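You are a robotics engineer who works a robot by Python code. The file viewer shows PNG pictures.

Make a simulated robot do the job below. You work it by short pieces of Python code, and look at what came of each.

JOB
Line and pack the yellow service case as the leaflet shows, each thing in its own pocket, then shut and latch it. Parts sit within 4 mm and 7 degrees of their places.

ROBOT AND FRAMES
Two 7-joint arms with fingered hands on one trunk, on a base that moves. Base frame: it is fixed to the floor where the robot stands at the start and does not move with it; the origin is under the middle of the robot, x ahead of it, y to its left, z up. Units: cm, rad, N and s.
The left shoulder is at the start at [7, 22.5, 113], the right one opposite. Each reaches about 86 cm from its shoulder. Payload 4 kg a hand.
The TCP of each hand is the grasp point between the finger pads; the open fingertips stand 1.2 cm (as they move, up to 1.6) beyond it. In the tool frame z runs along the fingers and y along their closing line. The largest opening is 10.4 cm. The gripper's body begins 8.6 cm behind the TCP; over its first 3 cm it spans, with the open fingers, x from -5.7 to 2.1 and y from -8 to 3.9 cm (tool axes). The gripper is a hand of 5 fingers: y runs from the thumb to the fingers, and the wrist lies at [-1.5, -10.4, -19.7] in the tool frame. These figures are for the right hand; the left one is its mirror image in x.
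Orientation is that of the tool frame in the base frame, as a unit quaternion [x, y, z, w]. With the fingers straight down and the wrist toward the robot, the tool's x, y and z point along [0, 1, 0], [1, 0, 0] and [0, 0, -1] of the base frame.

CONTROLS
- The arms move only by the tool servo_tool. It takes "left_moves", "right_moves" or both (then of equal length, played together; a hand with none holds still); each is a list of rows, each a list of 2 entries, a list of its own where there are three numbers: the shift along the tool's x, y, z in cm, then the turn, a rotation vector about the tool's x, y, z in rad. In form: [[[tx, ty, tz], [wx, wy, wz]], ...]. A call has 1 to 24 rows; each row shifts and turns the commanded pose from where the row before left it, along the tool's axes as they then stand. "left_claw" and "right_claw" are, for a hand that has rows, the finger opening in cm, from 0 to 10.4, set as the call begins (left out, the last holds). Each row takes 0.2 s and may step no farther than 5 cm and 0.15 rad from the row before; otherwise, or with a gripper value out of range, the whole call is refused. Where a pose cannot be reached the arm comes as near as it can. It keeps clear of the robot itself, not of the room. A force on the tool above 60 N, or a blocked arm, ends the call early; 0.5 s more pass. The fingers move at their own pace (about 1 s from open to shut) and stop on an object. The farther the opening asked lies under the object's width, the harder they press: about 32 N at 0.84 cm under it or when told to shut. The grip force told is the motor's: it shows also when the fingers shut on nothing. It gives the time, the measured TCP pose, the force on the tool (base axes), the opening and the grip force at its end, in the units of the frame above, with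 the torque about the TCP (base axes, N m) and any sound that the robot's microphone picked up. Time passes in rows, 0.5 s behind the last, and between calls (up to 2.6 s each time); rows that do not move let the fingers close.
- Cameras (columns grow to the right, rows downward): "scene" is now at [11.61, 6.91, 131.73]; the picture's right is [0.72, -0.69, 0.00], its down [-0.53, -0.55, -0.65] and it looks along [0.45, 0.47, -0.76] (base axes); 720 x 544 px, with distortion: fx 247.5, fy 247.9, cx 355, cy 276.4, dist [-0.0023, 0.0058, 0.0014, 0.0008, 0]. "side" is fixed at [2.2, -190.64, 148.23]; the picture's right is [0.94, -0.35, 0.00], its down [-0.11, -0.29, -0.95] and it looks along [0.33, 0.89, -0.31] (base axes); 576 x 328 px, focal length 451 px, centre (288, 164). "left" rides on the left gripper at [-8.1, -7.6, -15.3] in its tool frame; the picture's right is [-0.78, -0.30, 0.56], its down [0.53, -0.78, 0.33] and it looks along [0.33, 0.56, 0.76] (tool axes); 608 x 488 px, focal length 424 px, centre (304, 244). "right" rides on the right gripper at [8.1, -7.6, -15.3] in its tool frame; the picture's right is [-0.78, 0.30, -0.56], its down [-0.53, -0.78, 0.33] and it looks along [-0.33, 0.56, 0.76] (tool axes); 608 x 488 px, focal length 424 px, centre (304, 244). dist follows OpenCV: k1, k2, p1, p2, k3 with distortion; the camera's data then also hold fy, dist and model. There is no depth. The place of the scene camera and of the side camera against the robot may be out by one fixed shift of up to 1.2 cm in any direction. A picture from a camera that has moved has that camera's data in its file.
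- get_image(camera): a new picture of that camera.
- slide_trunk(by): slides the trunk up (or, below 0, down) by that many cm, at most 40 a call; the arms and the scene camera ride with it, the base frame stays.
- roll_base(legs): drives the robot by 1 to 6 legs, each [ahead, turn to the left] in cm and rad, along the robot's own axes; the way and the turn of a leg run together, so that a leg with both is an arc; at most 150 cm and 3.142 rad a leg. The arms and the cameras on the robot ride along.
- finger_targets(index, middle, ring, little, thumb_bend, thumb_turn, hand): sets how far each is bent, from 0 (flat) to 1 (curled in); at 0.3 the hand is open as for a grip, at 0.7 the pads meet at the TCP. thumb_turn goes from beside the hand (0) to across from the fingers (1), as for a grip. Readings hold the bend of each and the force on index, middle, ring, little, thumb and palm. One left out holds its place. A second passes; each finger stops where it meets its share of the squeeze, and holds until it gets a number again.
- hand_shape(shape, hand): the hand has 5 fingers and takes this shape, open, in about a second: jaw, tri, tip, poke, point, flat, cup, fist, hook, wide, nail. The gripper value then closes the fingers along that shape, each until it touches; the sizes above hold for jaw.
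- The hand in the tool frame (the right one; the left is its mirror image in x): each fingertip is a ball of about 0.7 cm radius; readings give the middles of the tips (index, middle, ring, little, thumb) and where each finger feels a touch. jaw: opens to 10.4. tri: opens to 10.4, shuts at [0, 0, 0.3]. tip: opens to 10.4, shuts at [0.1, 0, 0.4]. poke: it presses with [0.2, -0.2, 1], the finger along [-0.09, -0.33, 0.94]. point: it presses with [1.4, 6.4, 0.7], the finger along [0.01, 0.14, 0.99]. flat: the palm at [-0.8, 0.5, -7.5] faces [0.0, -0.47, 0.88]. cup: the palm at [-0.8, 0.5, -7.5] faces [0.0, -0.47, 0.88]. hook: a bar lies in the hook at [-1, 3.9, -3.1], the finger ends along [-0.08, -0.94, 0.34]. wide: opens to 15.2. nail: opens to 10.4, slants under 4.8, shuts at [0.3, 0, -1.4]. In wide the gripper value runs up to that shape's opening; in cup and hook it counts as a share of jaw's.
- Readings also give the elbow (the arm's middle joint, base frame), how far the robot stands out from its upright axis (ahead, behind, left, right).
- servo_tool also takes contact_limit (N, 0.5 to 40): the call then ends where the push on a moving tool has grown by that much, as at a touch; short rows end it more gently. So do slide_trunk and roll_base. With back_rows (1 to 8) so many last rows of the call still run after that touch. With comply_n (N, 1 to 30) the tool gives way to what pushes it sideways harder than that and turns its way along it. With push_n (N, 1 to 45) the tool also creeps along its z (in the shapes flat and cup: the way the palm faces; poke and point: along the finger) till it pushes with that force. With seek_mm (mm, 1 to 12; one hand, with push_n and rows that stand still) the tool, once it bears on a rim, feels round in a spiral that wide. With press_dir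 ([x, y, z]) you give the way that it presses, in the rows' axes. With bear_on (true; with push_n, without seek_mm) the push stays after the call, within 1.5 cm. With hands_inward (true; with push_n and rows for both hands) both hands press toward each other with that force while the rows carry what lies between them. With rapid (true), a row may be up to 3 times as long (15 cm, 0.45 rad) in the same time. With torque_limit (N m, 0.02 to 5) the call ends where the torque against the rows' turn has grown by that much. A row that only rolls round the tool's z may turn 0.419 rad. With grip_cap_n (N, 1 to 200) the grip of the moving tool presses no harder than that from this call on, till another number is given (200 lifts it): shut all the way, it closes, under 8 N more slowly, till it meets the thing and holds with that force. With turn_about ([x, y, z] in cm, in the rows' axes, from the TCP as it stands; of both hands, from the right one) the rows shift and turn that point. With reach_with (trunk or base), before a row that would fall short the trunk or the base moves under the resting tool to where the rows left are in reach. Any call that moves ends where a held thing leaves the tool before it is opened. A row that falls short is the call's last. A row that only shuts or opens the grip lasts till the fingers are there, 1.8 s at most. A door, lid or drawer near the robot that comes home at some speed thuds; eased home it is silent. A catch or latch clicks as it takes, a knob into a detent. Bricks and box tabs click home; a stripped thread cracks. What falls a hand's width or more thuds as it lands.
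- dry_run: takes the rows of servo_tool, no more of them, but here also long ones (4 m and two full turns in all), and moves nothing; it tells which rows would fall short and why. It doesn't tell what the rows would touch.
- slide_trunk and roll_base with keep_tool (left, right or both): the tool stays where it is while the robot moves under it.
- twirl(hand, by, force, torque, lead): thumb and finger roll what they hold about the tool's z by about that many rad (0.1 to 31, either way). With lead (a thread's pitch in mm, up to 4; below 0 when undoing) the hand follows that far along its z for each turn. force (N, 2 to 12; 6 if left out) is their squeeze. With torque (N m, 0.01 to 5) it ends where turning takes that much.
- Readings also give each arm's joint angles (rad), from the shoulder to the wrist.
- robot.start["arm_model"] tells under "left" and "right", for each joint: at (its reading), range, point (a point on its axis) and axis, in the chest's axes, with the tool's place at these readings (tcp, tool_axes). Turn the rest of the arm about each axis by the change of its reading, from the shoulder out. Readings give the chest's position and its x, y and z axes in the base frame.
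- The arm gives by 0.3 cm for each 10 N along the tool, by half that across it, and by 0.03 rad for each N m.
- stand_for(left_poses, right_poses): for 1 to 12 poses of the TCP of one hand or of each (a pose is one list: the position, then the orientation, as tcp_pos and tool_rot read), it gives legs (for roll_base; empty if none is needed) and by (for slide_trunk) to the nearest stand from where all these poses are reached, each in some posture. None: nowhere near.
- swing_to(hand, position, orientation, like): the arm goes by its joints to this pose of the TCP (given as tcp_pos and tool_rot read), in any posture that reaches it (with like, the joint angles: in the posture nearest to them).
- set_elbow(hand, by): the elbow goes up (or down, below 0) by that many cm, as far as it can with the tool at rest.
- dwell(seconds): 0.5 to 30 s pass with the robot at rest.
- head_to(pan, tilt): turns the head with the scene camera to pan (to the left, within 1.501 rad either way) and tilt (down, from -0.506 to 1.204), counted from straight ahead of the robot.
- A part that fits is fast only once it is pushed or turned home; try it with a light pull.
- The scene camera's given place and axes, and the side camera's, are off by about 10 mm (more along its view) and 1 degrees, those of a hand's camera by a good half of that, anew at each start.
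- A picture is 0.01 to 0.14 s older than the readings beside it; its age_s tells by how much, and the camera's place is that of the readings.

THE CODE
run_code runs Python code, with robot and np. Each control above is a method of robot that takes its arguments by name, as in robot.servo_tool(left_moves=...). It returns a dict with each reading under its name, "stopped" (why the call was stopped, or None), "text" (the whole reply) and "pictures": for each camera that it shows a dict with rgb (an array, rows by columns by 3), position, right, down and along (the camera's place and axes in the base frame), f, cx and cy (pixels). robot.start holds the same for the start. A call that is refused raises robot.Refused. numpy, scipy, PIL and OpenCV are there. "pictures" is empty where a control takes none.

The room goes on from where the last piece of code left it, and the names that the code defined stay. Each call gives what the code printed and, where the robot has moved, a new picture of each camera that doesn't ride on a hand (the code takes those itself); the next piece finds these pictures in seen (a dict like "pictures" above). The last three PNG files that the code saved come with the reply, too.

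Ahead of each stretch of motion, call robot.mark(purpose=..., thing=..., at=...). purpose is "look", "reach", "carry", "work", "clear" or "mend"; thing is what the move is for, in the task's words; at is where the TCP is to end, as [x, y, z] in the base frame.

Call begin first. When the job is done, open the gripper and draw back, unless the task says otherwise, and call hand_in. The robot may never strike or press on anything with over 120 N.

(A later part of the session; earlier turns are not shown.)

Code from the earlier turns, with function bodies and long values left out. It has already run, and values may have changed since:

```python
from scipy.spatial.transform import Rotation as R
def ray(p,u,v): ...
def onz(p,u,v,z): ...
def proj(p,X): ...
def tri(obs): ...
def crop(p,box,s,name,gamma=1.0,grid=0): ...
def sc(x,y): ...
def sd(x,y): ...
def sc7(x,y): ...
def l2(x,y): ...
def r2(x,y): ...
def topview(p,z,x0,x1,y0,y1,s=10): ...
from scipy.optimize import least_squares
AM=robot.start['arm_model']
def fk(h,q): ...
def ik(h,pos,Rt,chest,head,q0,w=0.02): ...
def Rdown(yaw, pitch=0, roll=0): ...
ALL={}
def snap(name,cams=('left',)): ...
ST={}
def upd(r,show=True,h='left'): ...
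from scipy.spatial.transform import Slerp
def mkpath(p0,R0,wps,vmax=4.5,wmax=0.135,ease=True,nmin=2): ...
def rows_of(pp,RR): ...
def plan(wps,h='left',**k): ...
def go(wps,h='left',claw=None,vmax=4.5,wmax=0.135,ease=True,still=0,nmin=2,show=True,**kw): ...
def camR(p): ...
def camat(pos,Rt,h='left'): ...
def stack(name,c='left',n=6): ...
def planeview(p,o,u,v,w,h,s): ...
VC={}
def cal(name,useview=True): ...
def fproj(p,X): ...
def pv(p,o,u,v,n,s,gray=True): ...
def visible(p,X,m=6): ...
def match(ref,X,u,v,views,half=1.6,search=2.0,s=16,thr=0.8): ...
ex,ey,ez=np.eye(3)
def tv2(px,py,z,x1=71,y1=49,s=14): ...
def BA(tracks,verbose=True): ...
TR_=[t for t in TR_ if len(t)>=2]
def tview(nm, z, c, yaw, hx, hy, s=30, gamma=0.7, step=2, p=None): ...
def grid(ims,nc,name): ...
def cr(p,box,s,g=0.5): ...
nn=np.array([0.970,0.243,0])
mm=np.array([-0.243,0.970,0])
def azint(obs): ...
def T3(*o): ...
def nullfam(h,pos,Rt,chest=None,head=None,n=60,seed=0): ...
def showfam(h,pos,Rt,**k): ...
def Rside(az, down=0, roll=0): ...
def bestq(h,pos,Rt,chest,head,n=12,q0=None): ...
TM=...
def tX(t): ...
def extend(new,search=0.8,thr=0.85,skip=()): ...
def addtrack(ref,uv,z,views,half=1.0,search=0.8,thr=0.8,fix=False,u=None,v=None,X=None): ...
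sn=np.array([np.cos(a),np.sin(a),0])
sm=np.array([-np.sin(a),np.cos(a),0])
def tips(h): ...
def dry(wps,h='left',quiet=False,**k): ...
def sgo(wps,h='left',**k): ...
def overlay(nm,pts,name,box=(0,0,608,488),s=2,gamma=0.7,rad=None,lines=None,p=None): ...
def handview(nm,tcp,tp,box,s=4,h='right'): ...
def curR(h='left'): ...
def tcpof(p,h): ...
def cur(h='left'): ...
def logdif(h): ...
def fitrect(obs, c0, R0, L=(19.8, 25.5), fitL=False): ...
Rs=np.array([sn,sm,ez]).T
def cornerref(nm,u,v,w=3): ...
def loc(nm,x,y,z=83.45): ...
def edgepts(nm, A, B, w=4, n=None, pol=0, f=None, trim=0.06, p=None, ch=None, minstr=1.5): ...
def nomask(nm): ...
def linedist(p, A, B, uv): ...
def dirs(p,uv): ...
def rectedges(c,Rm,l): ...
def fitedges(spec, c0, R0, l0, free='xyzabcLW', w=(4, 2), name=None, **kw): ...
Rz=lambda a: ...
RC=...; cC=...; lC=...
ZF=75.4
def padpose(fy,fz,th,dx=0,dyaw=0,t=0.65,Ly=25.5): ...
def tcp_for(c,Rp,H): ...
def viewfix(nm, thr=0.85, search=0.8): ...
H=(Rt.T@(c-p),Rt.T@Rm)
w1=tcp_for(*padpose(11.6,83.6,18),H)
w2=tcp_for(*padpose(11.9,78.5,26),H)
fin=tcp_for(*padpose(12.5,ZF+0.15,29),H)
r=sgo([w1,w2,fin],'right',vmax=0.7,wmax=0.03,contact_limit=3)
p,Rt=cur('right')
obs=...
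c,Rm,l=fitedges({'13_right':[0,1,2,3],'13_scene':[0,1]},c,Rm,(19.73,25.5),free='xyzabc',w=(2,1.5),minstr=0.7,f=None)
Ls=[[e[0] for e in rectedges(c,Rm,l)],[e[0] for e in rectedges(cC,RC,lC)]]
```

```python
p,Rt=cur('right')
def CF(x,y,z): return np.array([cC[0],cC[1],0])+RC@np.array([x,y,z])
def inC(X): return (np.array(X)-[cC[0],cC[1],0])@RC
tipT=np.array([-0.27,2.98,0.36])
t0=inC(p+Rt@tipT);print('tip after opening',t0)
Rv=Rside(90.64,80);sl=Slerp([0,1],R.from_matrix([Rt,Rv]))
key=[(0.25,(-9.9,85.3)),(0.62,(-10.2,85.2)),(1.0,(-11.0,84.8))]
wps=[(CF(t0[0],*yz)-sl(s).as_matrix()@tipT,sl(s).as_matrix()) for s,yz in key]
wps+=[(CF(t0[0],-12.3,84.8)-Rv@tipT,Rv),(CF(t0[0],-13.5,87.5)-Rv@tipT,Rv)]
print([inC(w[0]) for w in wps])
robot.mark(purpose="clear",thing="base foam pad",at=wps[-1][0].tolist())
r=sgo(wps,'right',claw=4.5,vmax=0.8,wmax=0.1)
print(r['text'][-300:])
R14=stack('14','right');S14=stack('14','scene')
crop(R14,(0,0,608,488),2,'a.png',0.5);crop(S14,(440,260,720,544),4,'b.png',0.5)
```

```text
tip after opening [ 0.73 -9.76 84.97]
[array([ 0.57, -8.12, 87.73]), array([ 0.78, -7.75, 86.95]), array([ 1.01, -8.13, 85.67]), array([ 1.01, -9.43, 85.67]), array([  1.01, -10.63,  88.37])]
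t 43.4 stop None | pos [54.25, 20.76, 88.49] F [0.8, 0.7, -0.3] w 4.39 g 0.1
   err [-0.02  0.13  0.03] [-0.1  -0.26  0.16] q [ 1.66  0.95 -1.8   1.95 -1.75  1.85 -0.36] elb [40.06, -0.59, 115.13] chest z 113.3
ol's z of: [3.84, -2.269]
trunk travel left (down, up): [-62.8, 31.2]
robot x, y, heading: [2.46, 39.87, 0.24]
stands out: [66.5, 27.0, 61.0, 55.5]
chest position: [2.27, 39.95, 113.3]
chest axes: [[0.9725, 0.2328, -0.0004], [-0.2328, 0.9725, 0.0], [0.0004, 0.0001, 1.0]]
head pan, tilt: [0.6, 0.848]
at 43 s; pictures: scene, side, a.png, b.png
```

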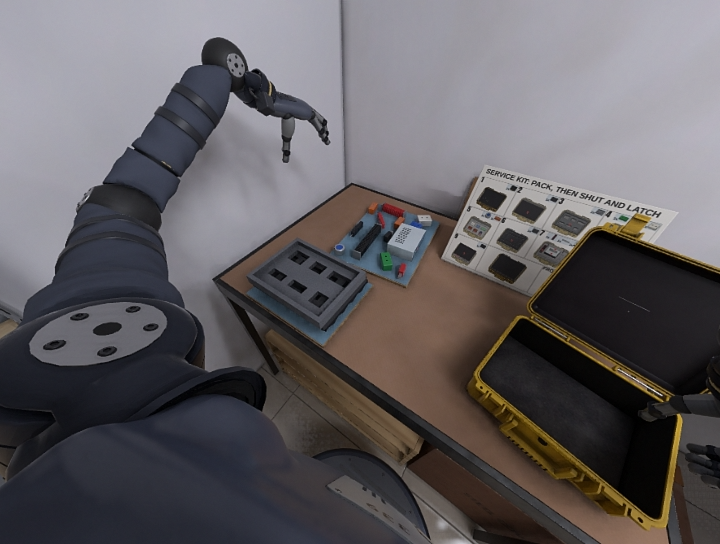

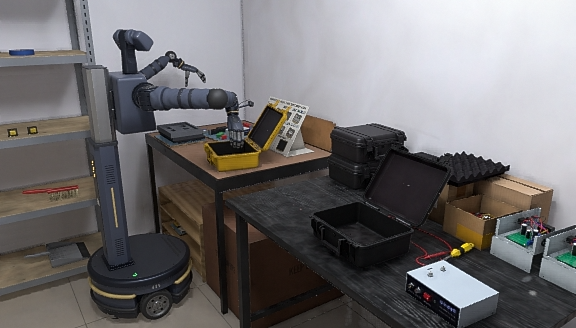

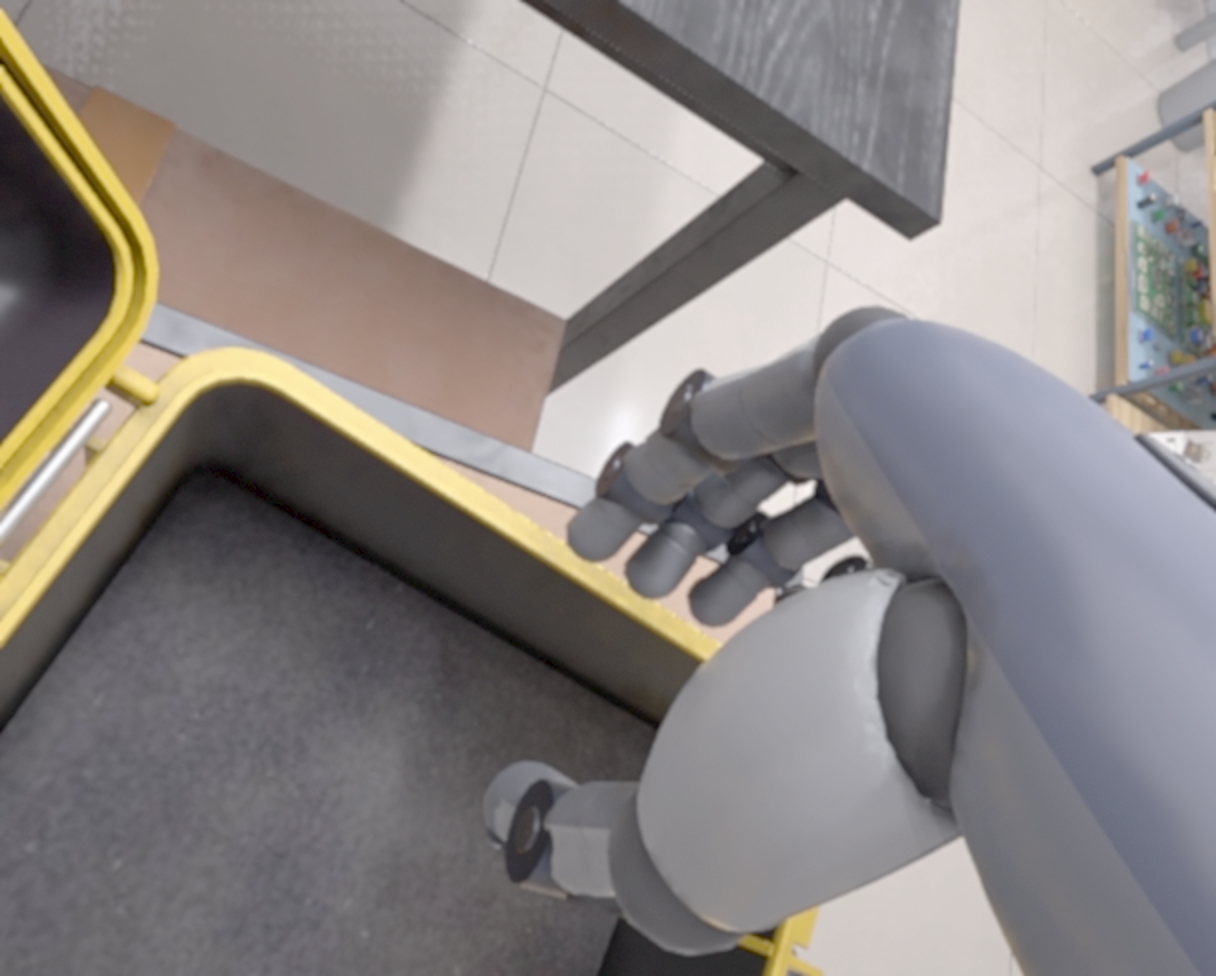

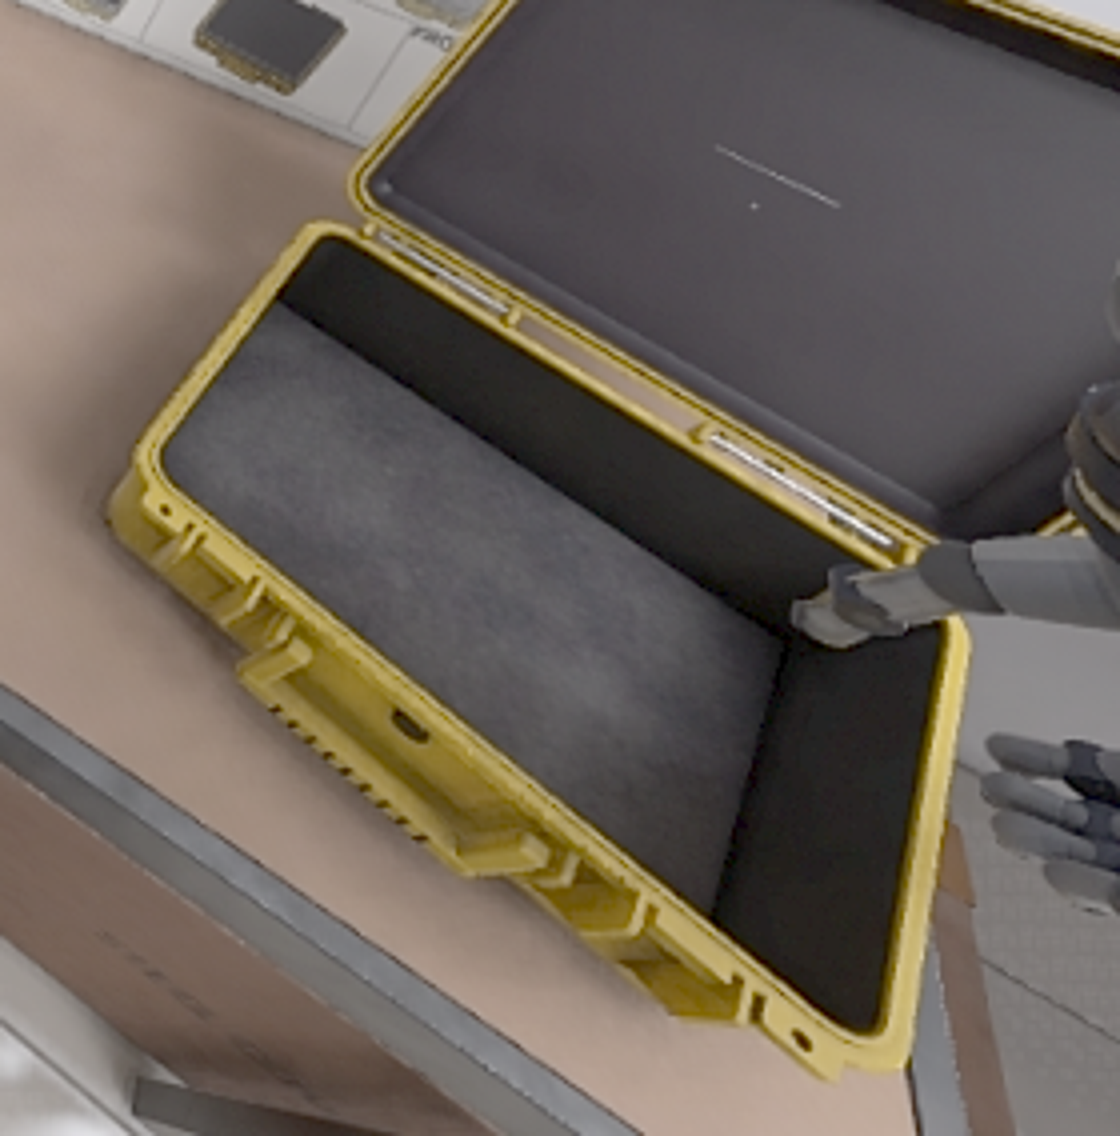

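```python
viewfix('14_scene');viewfix('14_right',thr=0.75)
c,Rm,l=fitedges({'14_right':[0,1,2],'14_scene':[0,1]},CF(0,0,76.1),RC,(19.73,25.5),free='xyzabc',w=(5,2),minstr=1.0,pol=1,f=None)
print('pad in case',inC(c))
Ls=[[e[0] for e in rectedges(c,Rm,l)],[e[0] for e in rectedges(cC,RC,lC)]]
overlay('14_right',None,'a.png',s=2,lines=Ls,gamma=0.5)
grid([tview('14_scene',z,(32.9,89.6),13.8,13,16,24,0.5) for z in (83.0,81.5)],2,'b.png')
crop(S14,(235,228,380,345),10,'c.png',0.55)
```

```text
14_scene 55 before [ 0.11 -0.02] fix [ 0.04 -0.01 -0.01] [-0.03  0.   -0.04] med 0.11
14_right few 2
centre [53.4  31.09 75.92] ypr [ 0.37 -0.18  0.87] size [19.73 25.5 ]
    14_right/0:27,0.0 14_right/1:33,-0.0 14_right/2:5,-0.1 14_scene/0:19,-0.0 14_scene/1:10,0.2
pad in case [ 0.25 -0.12 75.92]
at 43 s; pictures: a.png, b.png, c.png
```

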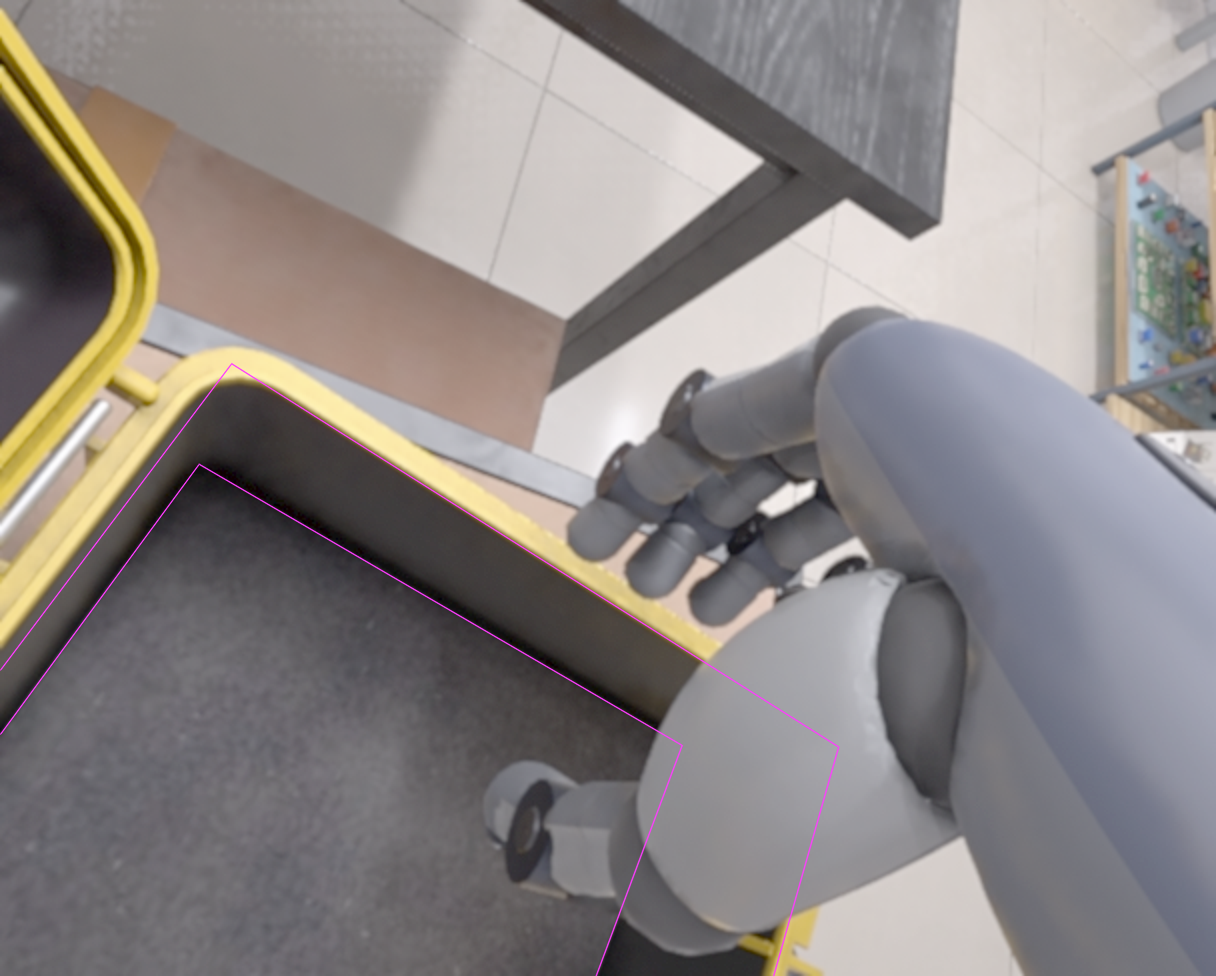

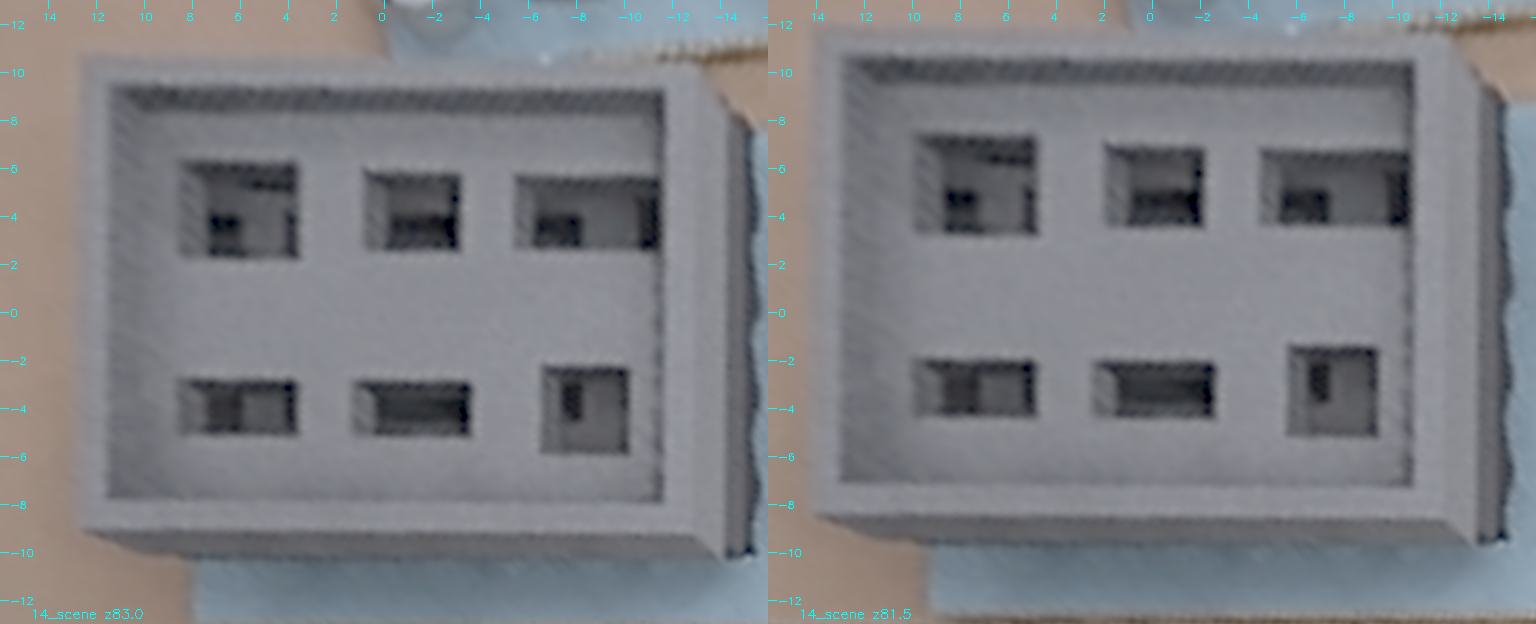

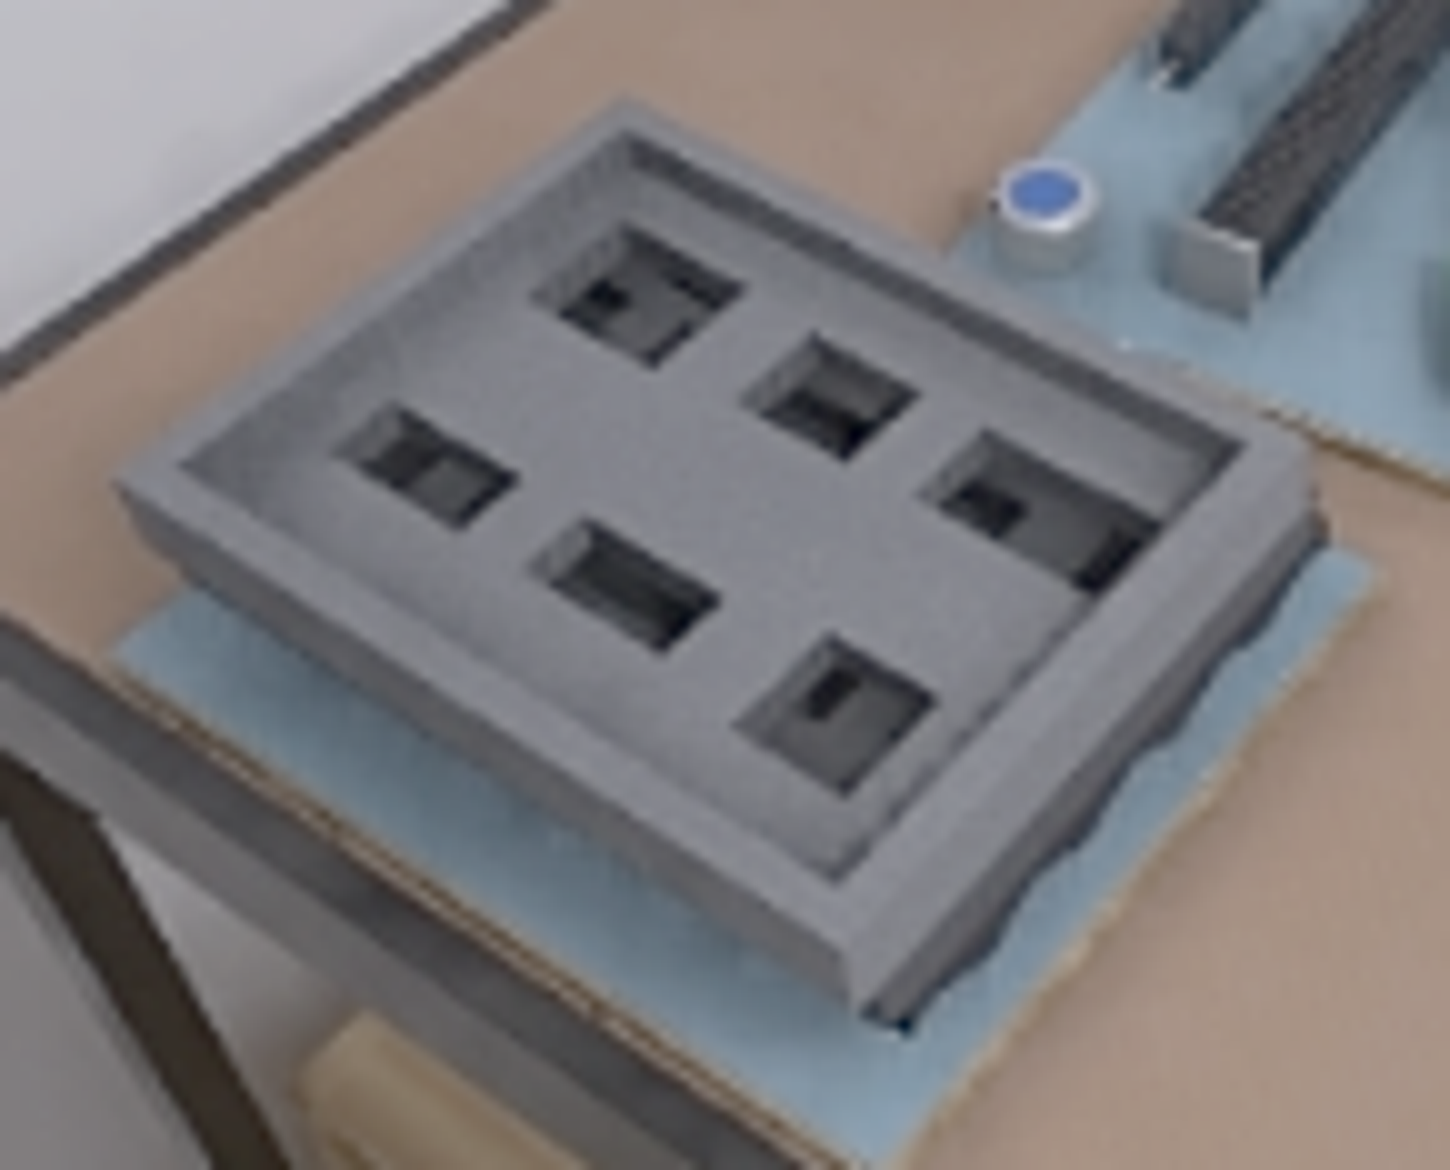

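```python
c2,R2,l2_=fitedges({'14_right':[0,1],'14_scene':[0,1,2,3]},cC,RC,lC,free='xyc',w=(5,2),trim=0.1,pol=-1,ch=(0.5,0.5,-0.5))
c2,R2,l2_=fitedges({'14_scene':[0,1,2,3]},cC,RC,lC,free='xyc',w=(3,2),trim=0.1,pol=-1,ch=(0.5,0.5,-0.5))
c2,R2,l2_=fitedges({'7_scene':[0,1,2,3]},cC,RC,lC,free='xyc',w=(3,2),trim=0.1,pol=-1,ch=(0.5,0.5,-0.5))
qL=np.array(ST['left_joint angles'])
for hd in(-25,-18,-8):
  for cz in (104,113,123):
    ch=np.array([2.3,39.9,cz])
    for nm,(p_,Rt) in dict(tray=((33.6,89.7,81),Rdown(13.8)),trayup=((33.6,89.7,90),Rdown(13.8)),case=((53.2,31.2,77),Rdown(0.6))).items():
        q,e,mg,pt=bestq('left',p_,Rt,ch,np.radians(hd),q0=np.array([1.1,2,-1.5,2,1.5,-1,0.3]) if nm!='case' else qL)
        print(hd,cz,nm,'err %.1f mg %.2f'%(e,mg),q,pt[3],'n %.0f'%(pt[3]@nn))
```

```text
centre [53.22 31.13 83.44] ypr [0.53 0.   0.  ] size [20.71 27.01]
    14_right/1:33,-0.0 14_scene/0:23,0.1 14_scene/1:14,0.1 14_scene/2:29,0.0 14_scene/3:9,-0.3
centre [53.22 31.19 83.44] ypr [0.63 0.   0.  ] size [20.71 27.01]
    14_scene/0:22,0.1 14_scene/1:14,-0.1 14_scene/2:29,0.0 14_scene/3:9,-0.1
centre [53.2  31.2  83.44] ypr [0.62 0.   0.  ] size [20.71 27.01]
    7_scene/0:23,0.1 7_scene/1:14,-0.1 7_scene/2:29,0.0 7_scene/3:9,-0.1
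-25 104 tray err 0.0 mg 0.20 [-0.7   2.36 -1.74  2.23  1.82  1.33  0.61] [ 41.12  73.76 121.16] n 58
-25 104 trayup err 1.9 mg 0.01 [ 2.4   2.56 -1.21  2.16  1.28 -2.   -0.02] [ 9.77 83.08 85.05] n 30
-25 104 case err 0.0 mg 0.42 [ 1.75  0.58 -2.02  2.09  0.93 -1.48  2.08] [ 50.8   60.33 108.14] n 64
-25 113 tray err 0.0 mg 0.36 [-0.22  2.16 -1.77  2.15  1.93  0.98  0.29] [ 33.2   81.83 129.29] n 52
-25 113 trayup err 0.0 mg 0.20 [-0.7   2.36 -1.74  2.23  1.82  1.33  0.61] [ 41.12  73.76 130.16] n 58
-25 113 case err 0.0 mg 0.52 [ 1.42  0.58 -1.94  1.98  0.66 -1.49  2.06] [ 50.68  60.4  108.07] n 64
-25 123 tray err 0.0 mg 0.39 [ 0.47  1.93 -2.18  1.97  2.06  0.77 -0.02] [ 26.33  88.17 131.62] n 47
-25 123 trayup err 0.0 mg 0.08 [ 0.94  2.48 -2.14  2.14 -0.91 -0.17  2.62] [  8.3   85.67 136.88] n 29
-25 123 case err 0.0 mg 0.57 [ 1.04  0.56 -1.76  1.77  0.38 -1.43  1.96] [ 47.4   61.12 108.1 ] n 61
-18 104 tray err 0.0 mg 0.05 [-0.56  2.52 -1.58  2.27  1.81  1.09  0.57] [ 35.37  74.78 125.65] n 52
-18 104 trayup err 0.0 mg 0.01 [ 2.34  2.56 -1.36  2.26  1.33 -1.82  0.07] [ 3.76 83.96 85.89] n 24
-18 104 case err 0.0 mg 0.53 [ 1.73  0.42 -1.98  1.98  0.95 -1.44  2.02] [ 48.66  60.89 108.09] n 62
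-18 113 tray err 0.0 mg 0.22 [ 0.75  2.34 -1.93  2.19 -0.72 -0.24  2.53] [  9.03  87.56 128.4 ] n 30
-18 113 trayup err 0.0 mg 0.05 [-0.56  2.52 -1.58  2.27  1.81  1.09  0.57] [ 35.37  74.78 134.65] n 52
-18 113 case err 0.0 mg 0.58 [ 1.46  0.41 -1.97  1.88  0.7  -1.43  2.03] [ 48.65  60.6  108.78] n 62
-18 123 tray err 0.0 mg 0.30 [ 0.98  2.07 -2.26  2.01 -0.82 -0.42  2.57] [ 13.05  91.31 130.  ] n 35
-18 123 trayup err 0.0 mg 0.25 [ 0.76  2.31 -1.96  2.18 -0.73 -0.26  2.53] [  9.44  88.06 137.62] n 31
-18 123 case err 0.0 mg 0.54 [ 0.82  0.42 -1.46  1.67  0.22 -1.47  1.66] [ 41.21  63.14 102.13] n 55
-8 104 tray err 0.0 mg 0.16 [ 1.12  2.4  -1.57  2.31  1.29 -0.52  0.51] [ -4.95  87.52 114.04] n 16
-8 104 trayup err 0.0 mg 0.21 [ 2.08  2.36 -1.51  2.29  1.39 -1.5   0.26] [-3.34 88.3  93.43] n 18
-8 104 case err 0.0 mg 0.61 [ 1.69  0.21 -1.93  1.82  0.96 -1.39  1.91] [ 45.25  61.7  107.27] n 59
-8 113 tray err 0.0 mg 0.29 [ 0.94  2.2  -1.78  2.22  0.41 -0.3   1.33] [  1.8   90.8  123.24] n 24
-8 113 trayup err 0.0 mg 0.16 [ 1.12  2.4  -1.57  2.31  1.29 -0.52  0.51] [ -4.95  87.52 123.04] n 16
-8 113 case err 0.0 mg 0.56 [ 1.33  0.23 -1.81  1.72  0.64 -1.45  1.82] [ 44.36  62.53 104.86] n 58
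-8 123 tray err 0.0 mg 0.47 [ 1.    1.92 -2.09  2.04 -0.36 -0.39  2.07] [  8.06  93.67 127.45] n 31
-8 123 trayup err 0.0 mg 0.30 [ 0.84  2.16 -1.76  2.21  0.14 -0.29  1.63] [  3.81  91.2  133.95] n 26
-8 123 case err 0.0 mg 0.61 [ 1.    0.21 -1.69  1.51  0.35 -1.37  1.71] [ 40.21  62.35 105.25] n 54
at 43 s; pictures: none, as the robot has not moved
```

```python
def circle(h,pos,Rt,chest,head,q0):
    Rc=R.from_euler('z',head).as_matrix();p=Rc.T@(np.array(pos)-chest);Rl=Rc.T@Rt;rg=np.array(AM[h]['range'])
    W=p+Rl@np.array([1.5 if h=='left' else -1.5,-10.4,-19.7]);Sh=np.array(AM[h]['point'][1])
    ax=(W-Sh)/np.linalg.norm(W-Sh);u=ez-ax*ax[2];u/=np.linalg.norm(u);v=np.cross(u,ax)*(1 if h=='left' else -1)
    q=np.array(q0,float);out=[]
    for ph in np.arange(0,151,15):
        nr=np.cos(np.radians(ph))*v-np.sin(np.radians(ph))*u;dr=np.cos(np.radians(ph))*u+np.sin(np.radians(ph))*v
        def f(q):
            a,b,pt=fk(h,q);return np.r_[a-p,20*R.from_matrix(b@Rl.T).as_rotvec(),(pt[3]-Sh)@nr,min(0,(pt[3]-Sh)@dr)]
        s=least_squares(f,q);q=s.x;pt=fk(h,q)[2]@Rc.T+chest
        out.append((ph,q.copy(),pt[3],np.minimum(q-rg[:,0],rg[:,1]-q).min(),np.linalg.norm(s.fun)))
    return out
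for hd,cz in((-18,113),(-18,122),(-25,120)):
    print(hd,cz)
    for ph,q,el,mg,e in circle('left',(33.6,89.7,81),Rdown(13.8),np.array([2.3,39.9,cz]),np.radians(hd),[0.2,2.2,-1.7,2.2,2.0,0.6,0]):
        print('  ',ph,q,el,'n %.0f m %.0f mg %.2f e %.1f'%(el@nn,el@mm,mg,e))
```

```text
-18 113
   0 [ 0.09  2.23 -1.69  2.19  2.01  0.63  0.05] [ 22.4   85.65 131.64] n 43 m 78 mg 0.32 e 0.0
   15 [ 0.45  2.28 -1.83  2.19  2.09  0.42 -0.17] [ 15.4   87.   130.78] n 36 m 81 mg 0.29 e 0.0
   30 [ 0.77  2.35 -1.94  2.19  2.45  0.23 -0.65] [  8.7   87.57 128.24] n 30 m 83 mg 0.22 e 0.0
   45 [ 1.05  2.44 -2.    2.19  3.54  0.19 -1.87] [  2.77  87.33 124.19] n 24 m 84 mg -0.68 e 0.0
   60 [ 1.31  2.53 -2.03  2.19  4.12  0.35 -2.58] [ -1.99  86.3  118.9 ] n 19 m 84 mg -1.26 e 0.0
   75 [ 1.55  2.63 -2.02  2.19  4.26  0.56 -2.85] [ -5.25  84.53 112.75] n 15 m 83 mg -1.40 e 0.0
   90 [ 1.78  2.73 -1.99  2.19  4.28  0.78 -3.02] [ -6.79  82.16 106.14] n 13 m 81 mg -1.42 e 0.0
   105 [ 2.    2.82 -1.94  2.19  4.26  0.99 -3.15] [-6.51 79.35 99.54] n 13 m 79 mg -1.40 e 0.0
   120 [ 2.22  2.89 -1.87  2.19  4.21  1.2  -3.27] [-4.43 76.29 93.38] n 14 m 75 mg -1.35 e 0.0
   135 [ 2.45  2.95 -1.79  2.19  4.14  1.41 -3.4 ] [-0.68 73.18 88.1 ] n 17 m 71 mg -1.27 e 0.0
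   150 [ 2.67  2.99 -1.69  2.19  4.04  1.6  -3.54] [ 4.47 70.24 84.05] n 21 m 67 mg -1.18 e 0.0
-18 122
   0 [ 0.19  1.94 -1.78  2.03  2.16  0.7  -0.14] [ 23.42  89.8  131.77] n 45 m 81 mg 0.48 e 0.0
   15 [ 0.71  2.02 -2.1   2.03  2.23  0.51 -0.37] [ 16.73  90.91 131.05] n 38 m 84 mg 0.46 e 0.0
   30 [ 1.07  2.15 -2.27  2.03  2.45  0.35 -0.76] [ 10.25  90.95 128.92] n 32 m 86 mg 0.29 e 0.0
   45 [ 1.33  2.29 -2.34  2.03  3.03  0.25 -1.49] [  4.43  89.93 125.52] n 26 m 86 mg -0.16 e 0.0
   60 [ 1.55  2.44 -2.34  2.03  3.71  0.3  -2.33] [ -0.35  87.9  121.1 ] n 21 m 85 mg -0.85 e 0.0
   75 [ 1.75  2.59 -2.31  2.03  4.01  0.46 -2.79] [ -3.74  85.01 115.93] n 17 m 83 mg -1.15 e 0.0
   90 [ 1.93  2.73 -2.24  2.03  4.11  0.64 -3.06] [ -5.53  81.46 110.39] n 14 m 80 mg -1.25 e 0.0
   105 [ 2.12  2.86 -2.16  2.03  4.13  0.83 -3.25] [ -5.59  77.48 104.85] n 13 m 77 mg -1.26 e 0.0
   120 [ 2.31  2.97 -2.05  2.03  4.09  1.02 -3.41] [-3.91 73.35 99.69] n 14 m 72 mg -1.23 e 0.0
   135 [ 2.51  3.06 -1.93  2.03  4.03  1.21 -3.56] [-0.61 69.36 95.26] n 16 m 67 mg -1.17 e 0.0
   150 [ 2.71  3.12 -1.79  2.03  3.95  1.38 -3.72] [ 4.08 65.76 91.86] n 20 m 63 mg -1.09 e 0.0
-25 120
   0 [ 0.55  2.07 -2.18  2.03  2.01  0.66 -0.05] [ 23.01  87.83 131.78] n 44 m 80 mg 0.39 e 0.0
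   15 [ 0.86  2.21 -2.3   2.03  2.05  0.46 -0.25] [ 16.26  88.43 131.03] n 37 m 82 mg 0.27 e 0.0
   30 [ 1.1   2.36 -2.33  2.03  2.26  0.26 -0.6 ] [  9.82  88.08 128.81] n 31 m 83 mg 0.21 e 0.0
   45 [ 1.31  2.5  -2.32  2.03  3.17  0.15 -1.66] [  4.14  86.81 125.27] n 25 m 83 mg -0.30 e 0.0
   60 [ 1.5   2.65 -2.27  2.03  4.04  0.27 -2.68] [ -0.41  84.68 120.65] n 20 m 82 mg -1.18 e 0.0
   75 [ 1.69  2.78 -2.2   2.03  4.24  0.46 -3.03] [ -3.5   81.86 115.26] n 16 m 80 mg -1.38 e 0.0
   90 [ 1.88  2.9  -2.11  2.03  4.27  0.67 -3.21] [ -4.93  78.53 109.48] n 14 m 77 mg -1.41 e 0.0
   105 [ 2.07  3.   -2.    2.03  4.25  0.88 -3.36] [ -4.6   74.93 103.7 ] n 14 m 74 mg -1.38 e 0.0
   120 [ 2.27  3.08 -1.87  2.03  4.19  1.08 -3.49] [-2.54 71.29 98.32] n 15 m 70 mg -1.33 e 0.0
   135 [ 2.48  3.13 -1.73  2.03  4.11  1.27 -3.62] [ 1.12 67.87 93.7 ] n 18 m 66 mg -1.25 e 0.0
   150 [ 2.7   3.15 -1.58  2.03  4.02  1.45 -3.76] [ 6.13 64.9  90.15] n 22 m 61 mg -1.15 e 0.0
at 43 s; pictures: none, as the robot has not moved
```

```python
p,Rt=cur('right')
rest=(np.array([46,10,104.]),Rdown(-55,0))
robot.mark(purpose="clear",thing="base foam pad",at=rest[0].tolist())
r=sgo([(p+[-1,-2,5],Rt),rest],'right')
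robot.mark(purpose="reach",thing="grey foam tray",at=cur('left')[0].tolist())
r=upd(robot.roll_base(legs=[[0,-0.56]],keep_tool='left'))
print(r['robot x, y, heading'],r['left_elbow'],np.array(r['left_joint angles']),r['right_tcp_pos'],r['right_elbow'],r['chest position'])
r=upd(robot.hand_shape(shape='tri',hand='left'))
print(np.array(r['left_fingertips']),r['left_bend'])
S15=stack('15','scene');L15=stack('15','left')
crop(L15,(0,0,608,488),2,'a.png',0.7)
```

```text
t 45.3 stop None | pos [46.02, 9.93, 104.08] F [0.1, 0.2, -0.4] w 4.39 g 0.0
   err [ 0.06 -0.09  0.05] [-0.01  0.27 -0.28] q [ 2.68  1.38 -2.3   2.4  -1.76  2.01 -1.13] elb [26.28, -10.28, 119.56] chest z 113.23
t 51.0 stop None | pos [47.4, 104.71, 107.4] F [-0.6, 0.3, 0.7] w 10.39 g 0.0
[2.02, 39.63, -0.32] [6.22, 89.47, 121.36] [ 1.19  2.3  -1.21  1.48  2.2  -0.88 -0.77] [23.5, -8.59, 104.01] [-3.63, -15.23, 119.81] [2.29, 39.94, 113.14]
t 51.9 stop None | pos [47.41, 104.71, 107.41] F [-0.8, -0.7, 0.2] w 10.2 g 0.0
[[-0.73  5.8   0.33]
 [ 0.92  5.89  0.39]
 [ 2.46 -0.74 -5.13]
 [ 3.68 -0.88 -5.64]
 [-0.02 -5.91  0.13]] [0.31, 0.3, 0.92, 0.92, 0.3, 0.97]
at 52 s; pictures: scene, side, a.png
```

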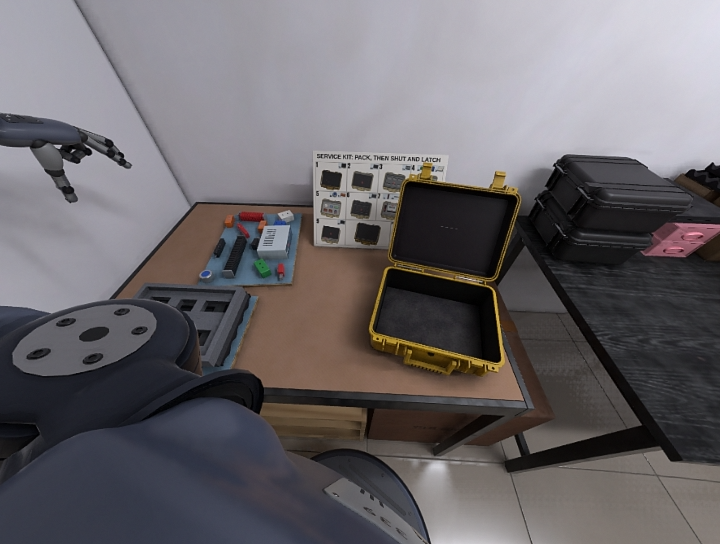

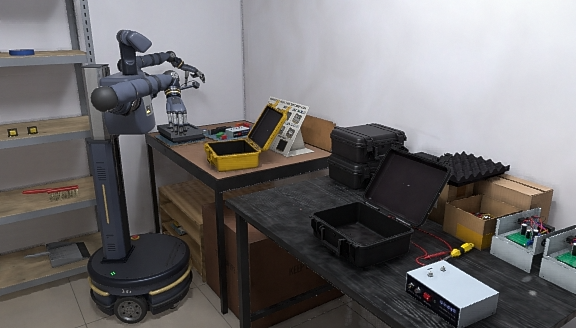

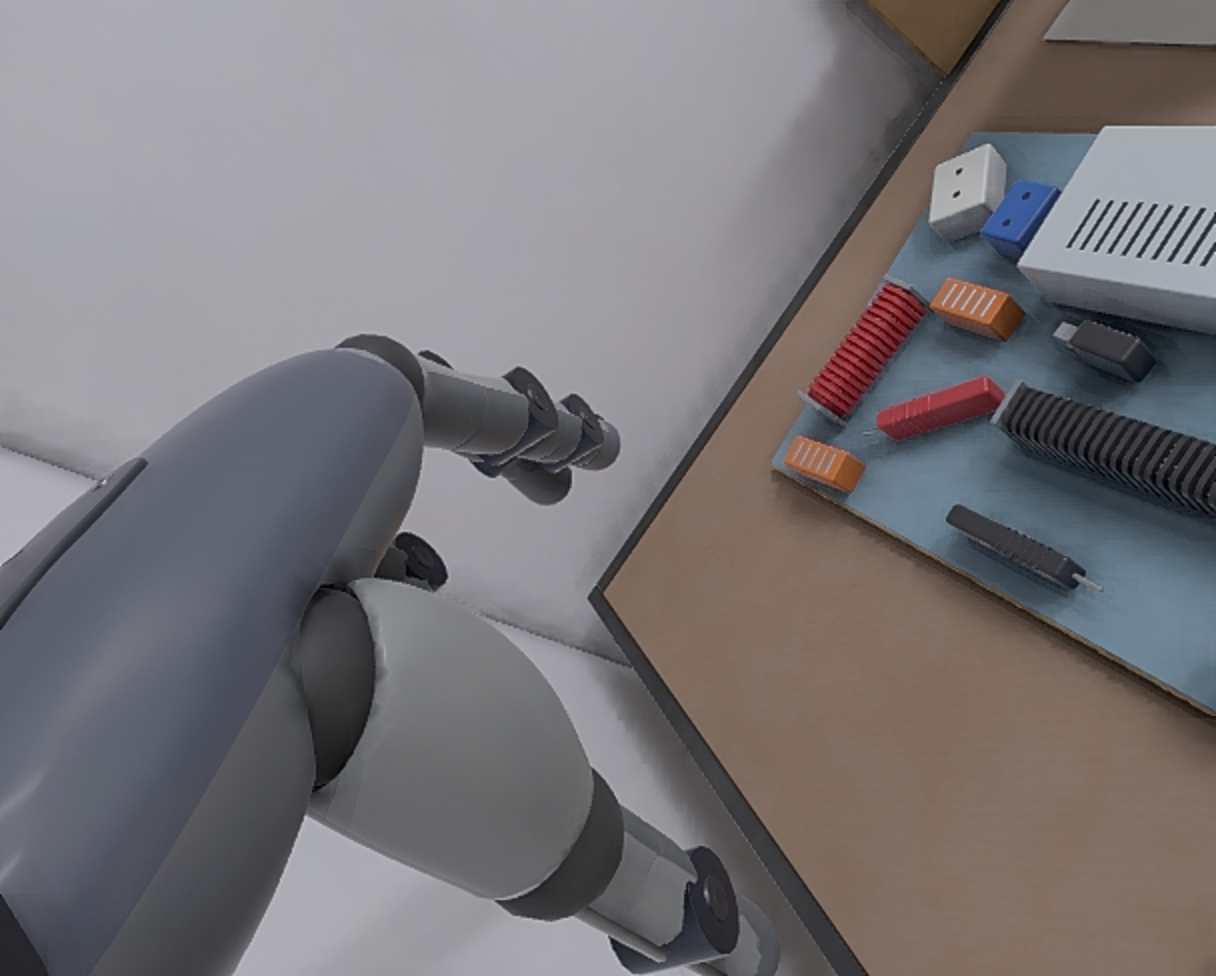

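```python
viewfix('15_scene')
def SF(x,y,z): return np.array([32.9,89.6,z])+x*sn+y*sm
cG,RG,lG=fitedges({'14_scene':[0,1,2,3],'15_scene':[0,1]},SF(0.8,0,83.03),Rs,(17.3,23.1),free='xycLW',w=(2,1.5),minstr=1.5)
PG={}
for n,(x0,x1,y0,y1) in dict(white=(3.2,7.4,4.7,9.9),blue=(3.5,6.9,-2.2,1.95),green=(3.6,6.8,-11,-4.5),or1=(-4.4,-2,4.8,9.9),or2=(-4.4,-2.05,-2.6,2.4),round=(-5.2,-1.4,-9.4,-5.6)).items():
    c,Rm,l=fitedges({'14_scene':[0,2,3]+([1] if n!='green' else [])},SF((x0+x1)/2,(y0+y1)/2,81.55),RG,(x1-x0,y1-y0),free='xyLW',w=(1.5,1.2),trim=0.2,n=4)
    PG[n]=(RG.T@(c-cG),l);print(n,PG[n])
```

```text
15_scene 55 before [ 0.16 -0.23] fix [ 0.05 -0.06 -0.02] [ 0.   -0.01  0.01] med 0.1
centre [33.61 89.65 83.03] ypr [13.39  0.    0.  ] size [17.27 23.24]
    14_scene/0:8,0.0 14_scene/1:7,0.0 14_scene/2:9,0.0 14_scene/3:7,0.0 15_scene/0:11,-0.0 15_scene/1:9,-0.1
centre [36.26 97.96 81.55] ypr [13.39  0.    0.  ] size [4.22 5.2 ]
    14_scene/0:4,0.0 14_scene/2:4,0.0 14_scene/3:4,0.0 14_scene/1:4,-0.0
white (array([ 4.5 ,  7.47, -1.48]), array([4.22, 5.2 ]))
centre [37.97 90.73 81.55] ypr [13.39  0.    0.  ] size [3.42 4.22]
    14_scene/0:4,0.0 14_scene/2:4,-0.0 14_scene/3:4,0.0 14_scene/1:4,0.0
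blue (array([ 4.49,  0.04, -1.48]), array([3.42, 4.22]))
centre [39.73 83.33 81.55] ypr [13.39  0.    0.  ] size [3.22 6.52]
    14_scene/0:4,-0.0 14_scene/2:4,0.0 14_scene/3:4,0.0
green (array([ 4.49, -7.57, -1.48]), array([3.22, 6.52]))
centre [28.04 95.99 81.55] ypr [13.39  0.    0.  ] size [2.44 5.19]
    14_scene/0:4,0.0 14_scene/2:4,0.0 14_scene/3:4,0.0 14_scene/1:4,-0.0
or1 (array([-3.96,  7.46, -1.48]), array([2.44, 5.19]))
centre [29.76 88.74 81.55] ypr [13.39  0.    0.  ] size [2.43 5.18]
    14_scene/0:4,0.0 14_scene/2:4,-0.0 14_scene/3:4,-0.0 14_scene/1:4,-0.0
or2 (array([-3.96,  0.01, -1.48]), array([2.43, 5.18]))
centre [31.48 81.48 81.55] ypr [13.39  0.    0.  ] size [3.84 3.84]
    14_scene/0:4,-0.0 14_scene/2:4,0.0 14_scene/3:4,0.0 14_scene/1:4,0.0
round (array([-3.97, -7.45, -1.48]), array([3.84, 3.84]))
at 52 s; pictures: none, as the robot has not moved
```

```python
Rt=Rdown(13.4);G=np.array([cG[0],cG[1],81.36])
hv=G+[0,0,3.2]
wps=[(hv+[2.5,3,7],Rdown(11)),(hv,Rt)]
print(dry(wps+[(G,Rt)]))
robot.mark(purpose="reach",thing="grey foam tray",at=hv.tolist())
r=sgo(wps,claw=6.2,vmax=3.5)
print(np.array(r['left_fingertips']),np.array(r['left_elbow'])@nn,logdif('left'))
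L16=stack('16','left')
def rect(c,Rm,l): return [e[0] for e in rectedges(c,Rm,l)]
def pockets(c,Rm,PP): return [rect(c+Rm@a,Rm,l) for a,l in PP.values()]
overlay('16_left',tips('left'),'a.png',rad=0.7,lines=[rect(cG,RG,lG)]+pockets(cG,RG,PG));
```

```text
9 rows: left hand would fall short: row 5, 6, 7, 8, 9 (row 5: joint 2 at its end (1 is at the shoulder); short by 1.6 cm and 0.035 rad; another posture of the arm reaches the last pose; with reach_with the robot looks for a place from which the rows are in reach)
False
8 rows: left hand would fall short: row 5, 6, 7, 8 (row 5: joint 2 at its end (1 is at the shoulder); short by 2.0 cm and 0.035 rad; another posture of the arm reaches the last pose; with reach_with the robot looks for a place from which the rows are in reach)
Traceback (most recent call last):
  File "code43", line 7, in <module>
    r=sgo(wps,claw=6.2,vmax=3.5)
  File "code24", line 10, in sgo
    if not dry(wps,h,quiet=True): raise RuntimeError('not in reach')
                                  ^^^^^^^^^^^^^^^^^^^^^^^^^^^^^^^^^^
RuntimeError: not in reach
at 52 s; pictures: scene, side
```

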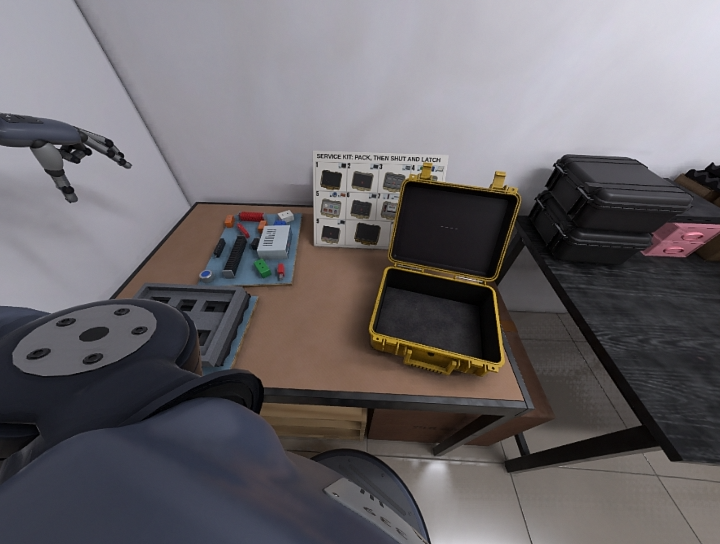

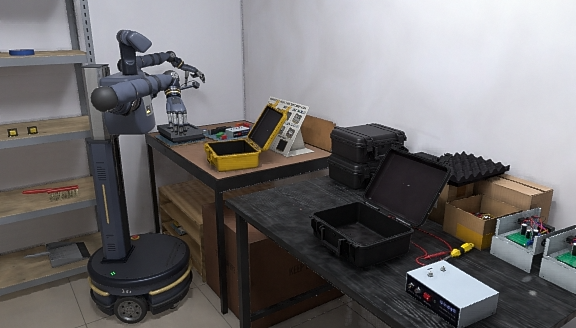

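```python
robot.mark(purpose="reach",thing="grey foam tray",at=cur('left')[0].tolist())
r=upd(robot.slide_trunk(by=13,keep_tool='left'))
print(r['left_elbow'],np.array(r['left_joint angles']),r['chest position'])
ok=dry(wps+[(G,Rt)])
if ok:
    robot.mark(purpose="reach",thing="grey foam tray",at=hv.tolist())
    r=sgo(wps,claw=6.2,vmax=3.5)
    print(np.array(r['left_fingertips']),np.array(r['left_elbow'])@nn,logdif('left'))
    L16=stack('16','left')
def rect(c,Rm,l): return [e[0] for e in rectedges(c,Rm,l)]
def pockets(c,Rm,PP): return [rect(c+Rm@a,Rm,l) for a,l in PP.values()]
if ok: overlay('16_left',tips('left'),'a.png',rad=0.7,lines=[rect(cG,RG,lG)]+pockets(cG,RG,PG));
```

```text
t 54.3 stop None | pos [47.22, 104.73, 107.34] F [-0.6, 0.1, 0.1] w 10.2 g 0.1
[6.08, 90.14, 129.59] [ 1.39  2.27 -1.6   1.55  2.17 -0.63 -0.89] [2.22, 39.84, 126.03]
9 rows: every row is in reach
t 57.4 stop None | pos [33.8, 89.69, 84.46] F [0.3, 0.1, -0.3] w 6.18 g 0.0
   err [ 0.13  0.06 -0.09] [-0.2  -0.06  0.07] q [ 0.78  2.02 -2.16  2.02  2.23  0.49 -0.4 ] elb [16.1, 91.2, 134.23] chest z 125.99
[[-0.92  3.85  0.44]
 [ 0.92  3.82  0.41]
 [ 2.49 -0.75 -5.55]
 [ 3.59 -0.82 -6.22]
 [ 0.01 -3.83  0.34]] 37.778600000000004 [-0.03  0.05  0.01 -0.04 -0.04 -0.18]
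at 57 s; pictures: scene, side, a.png
```

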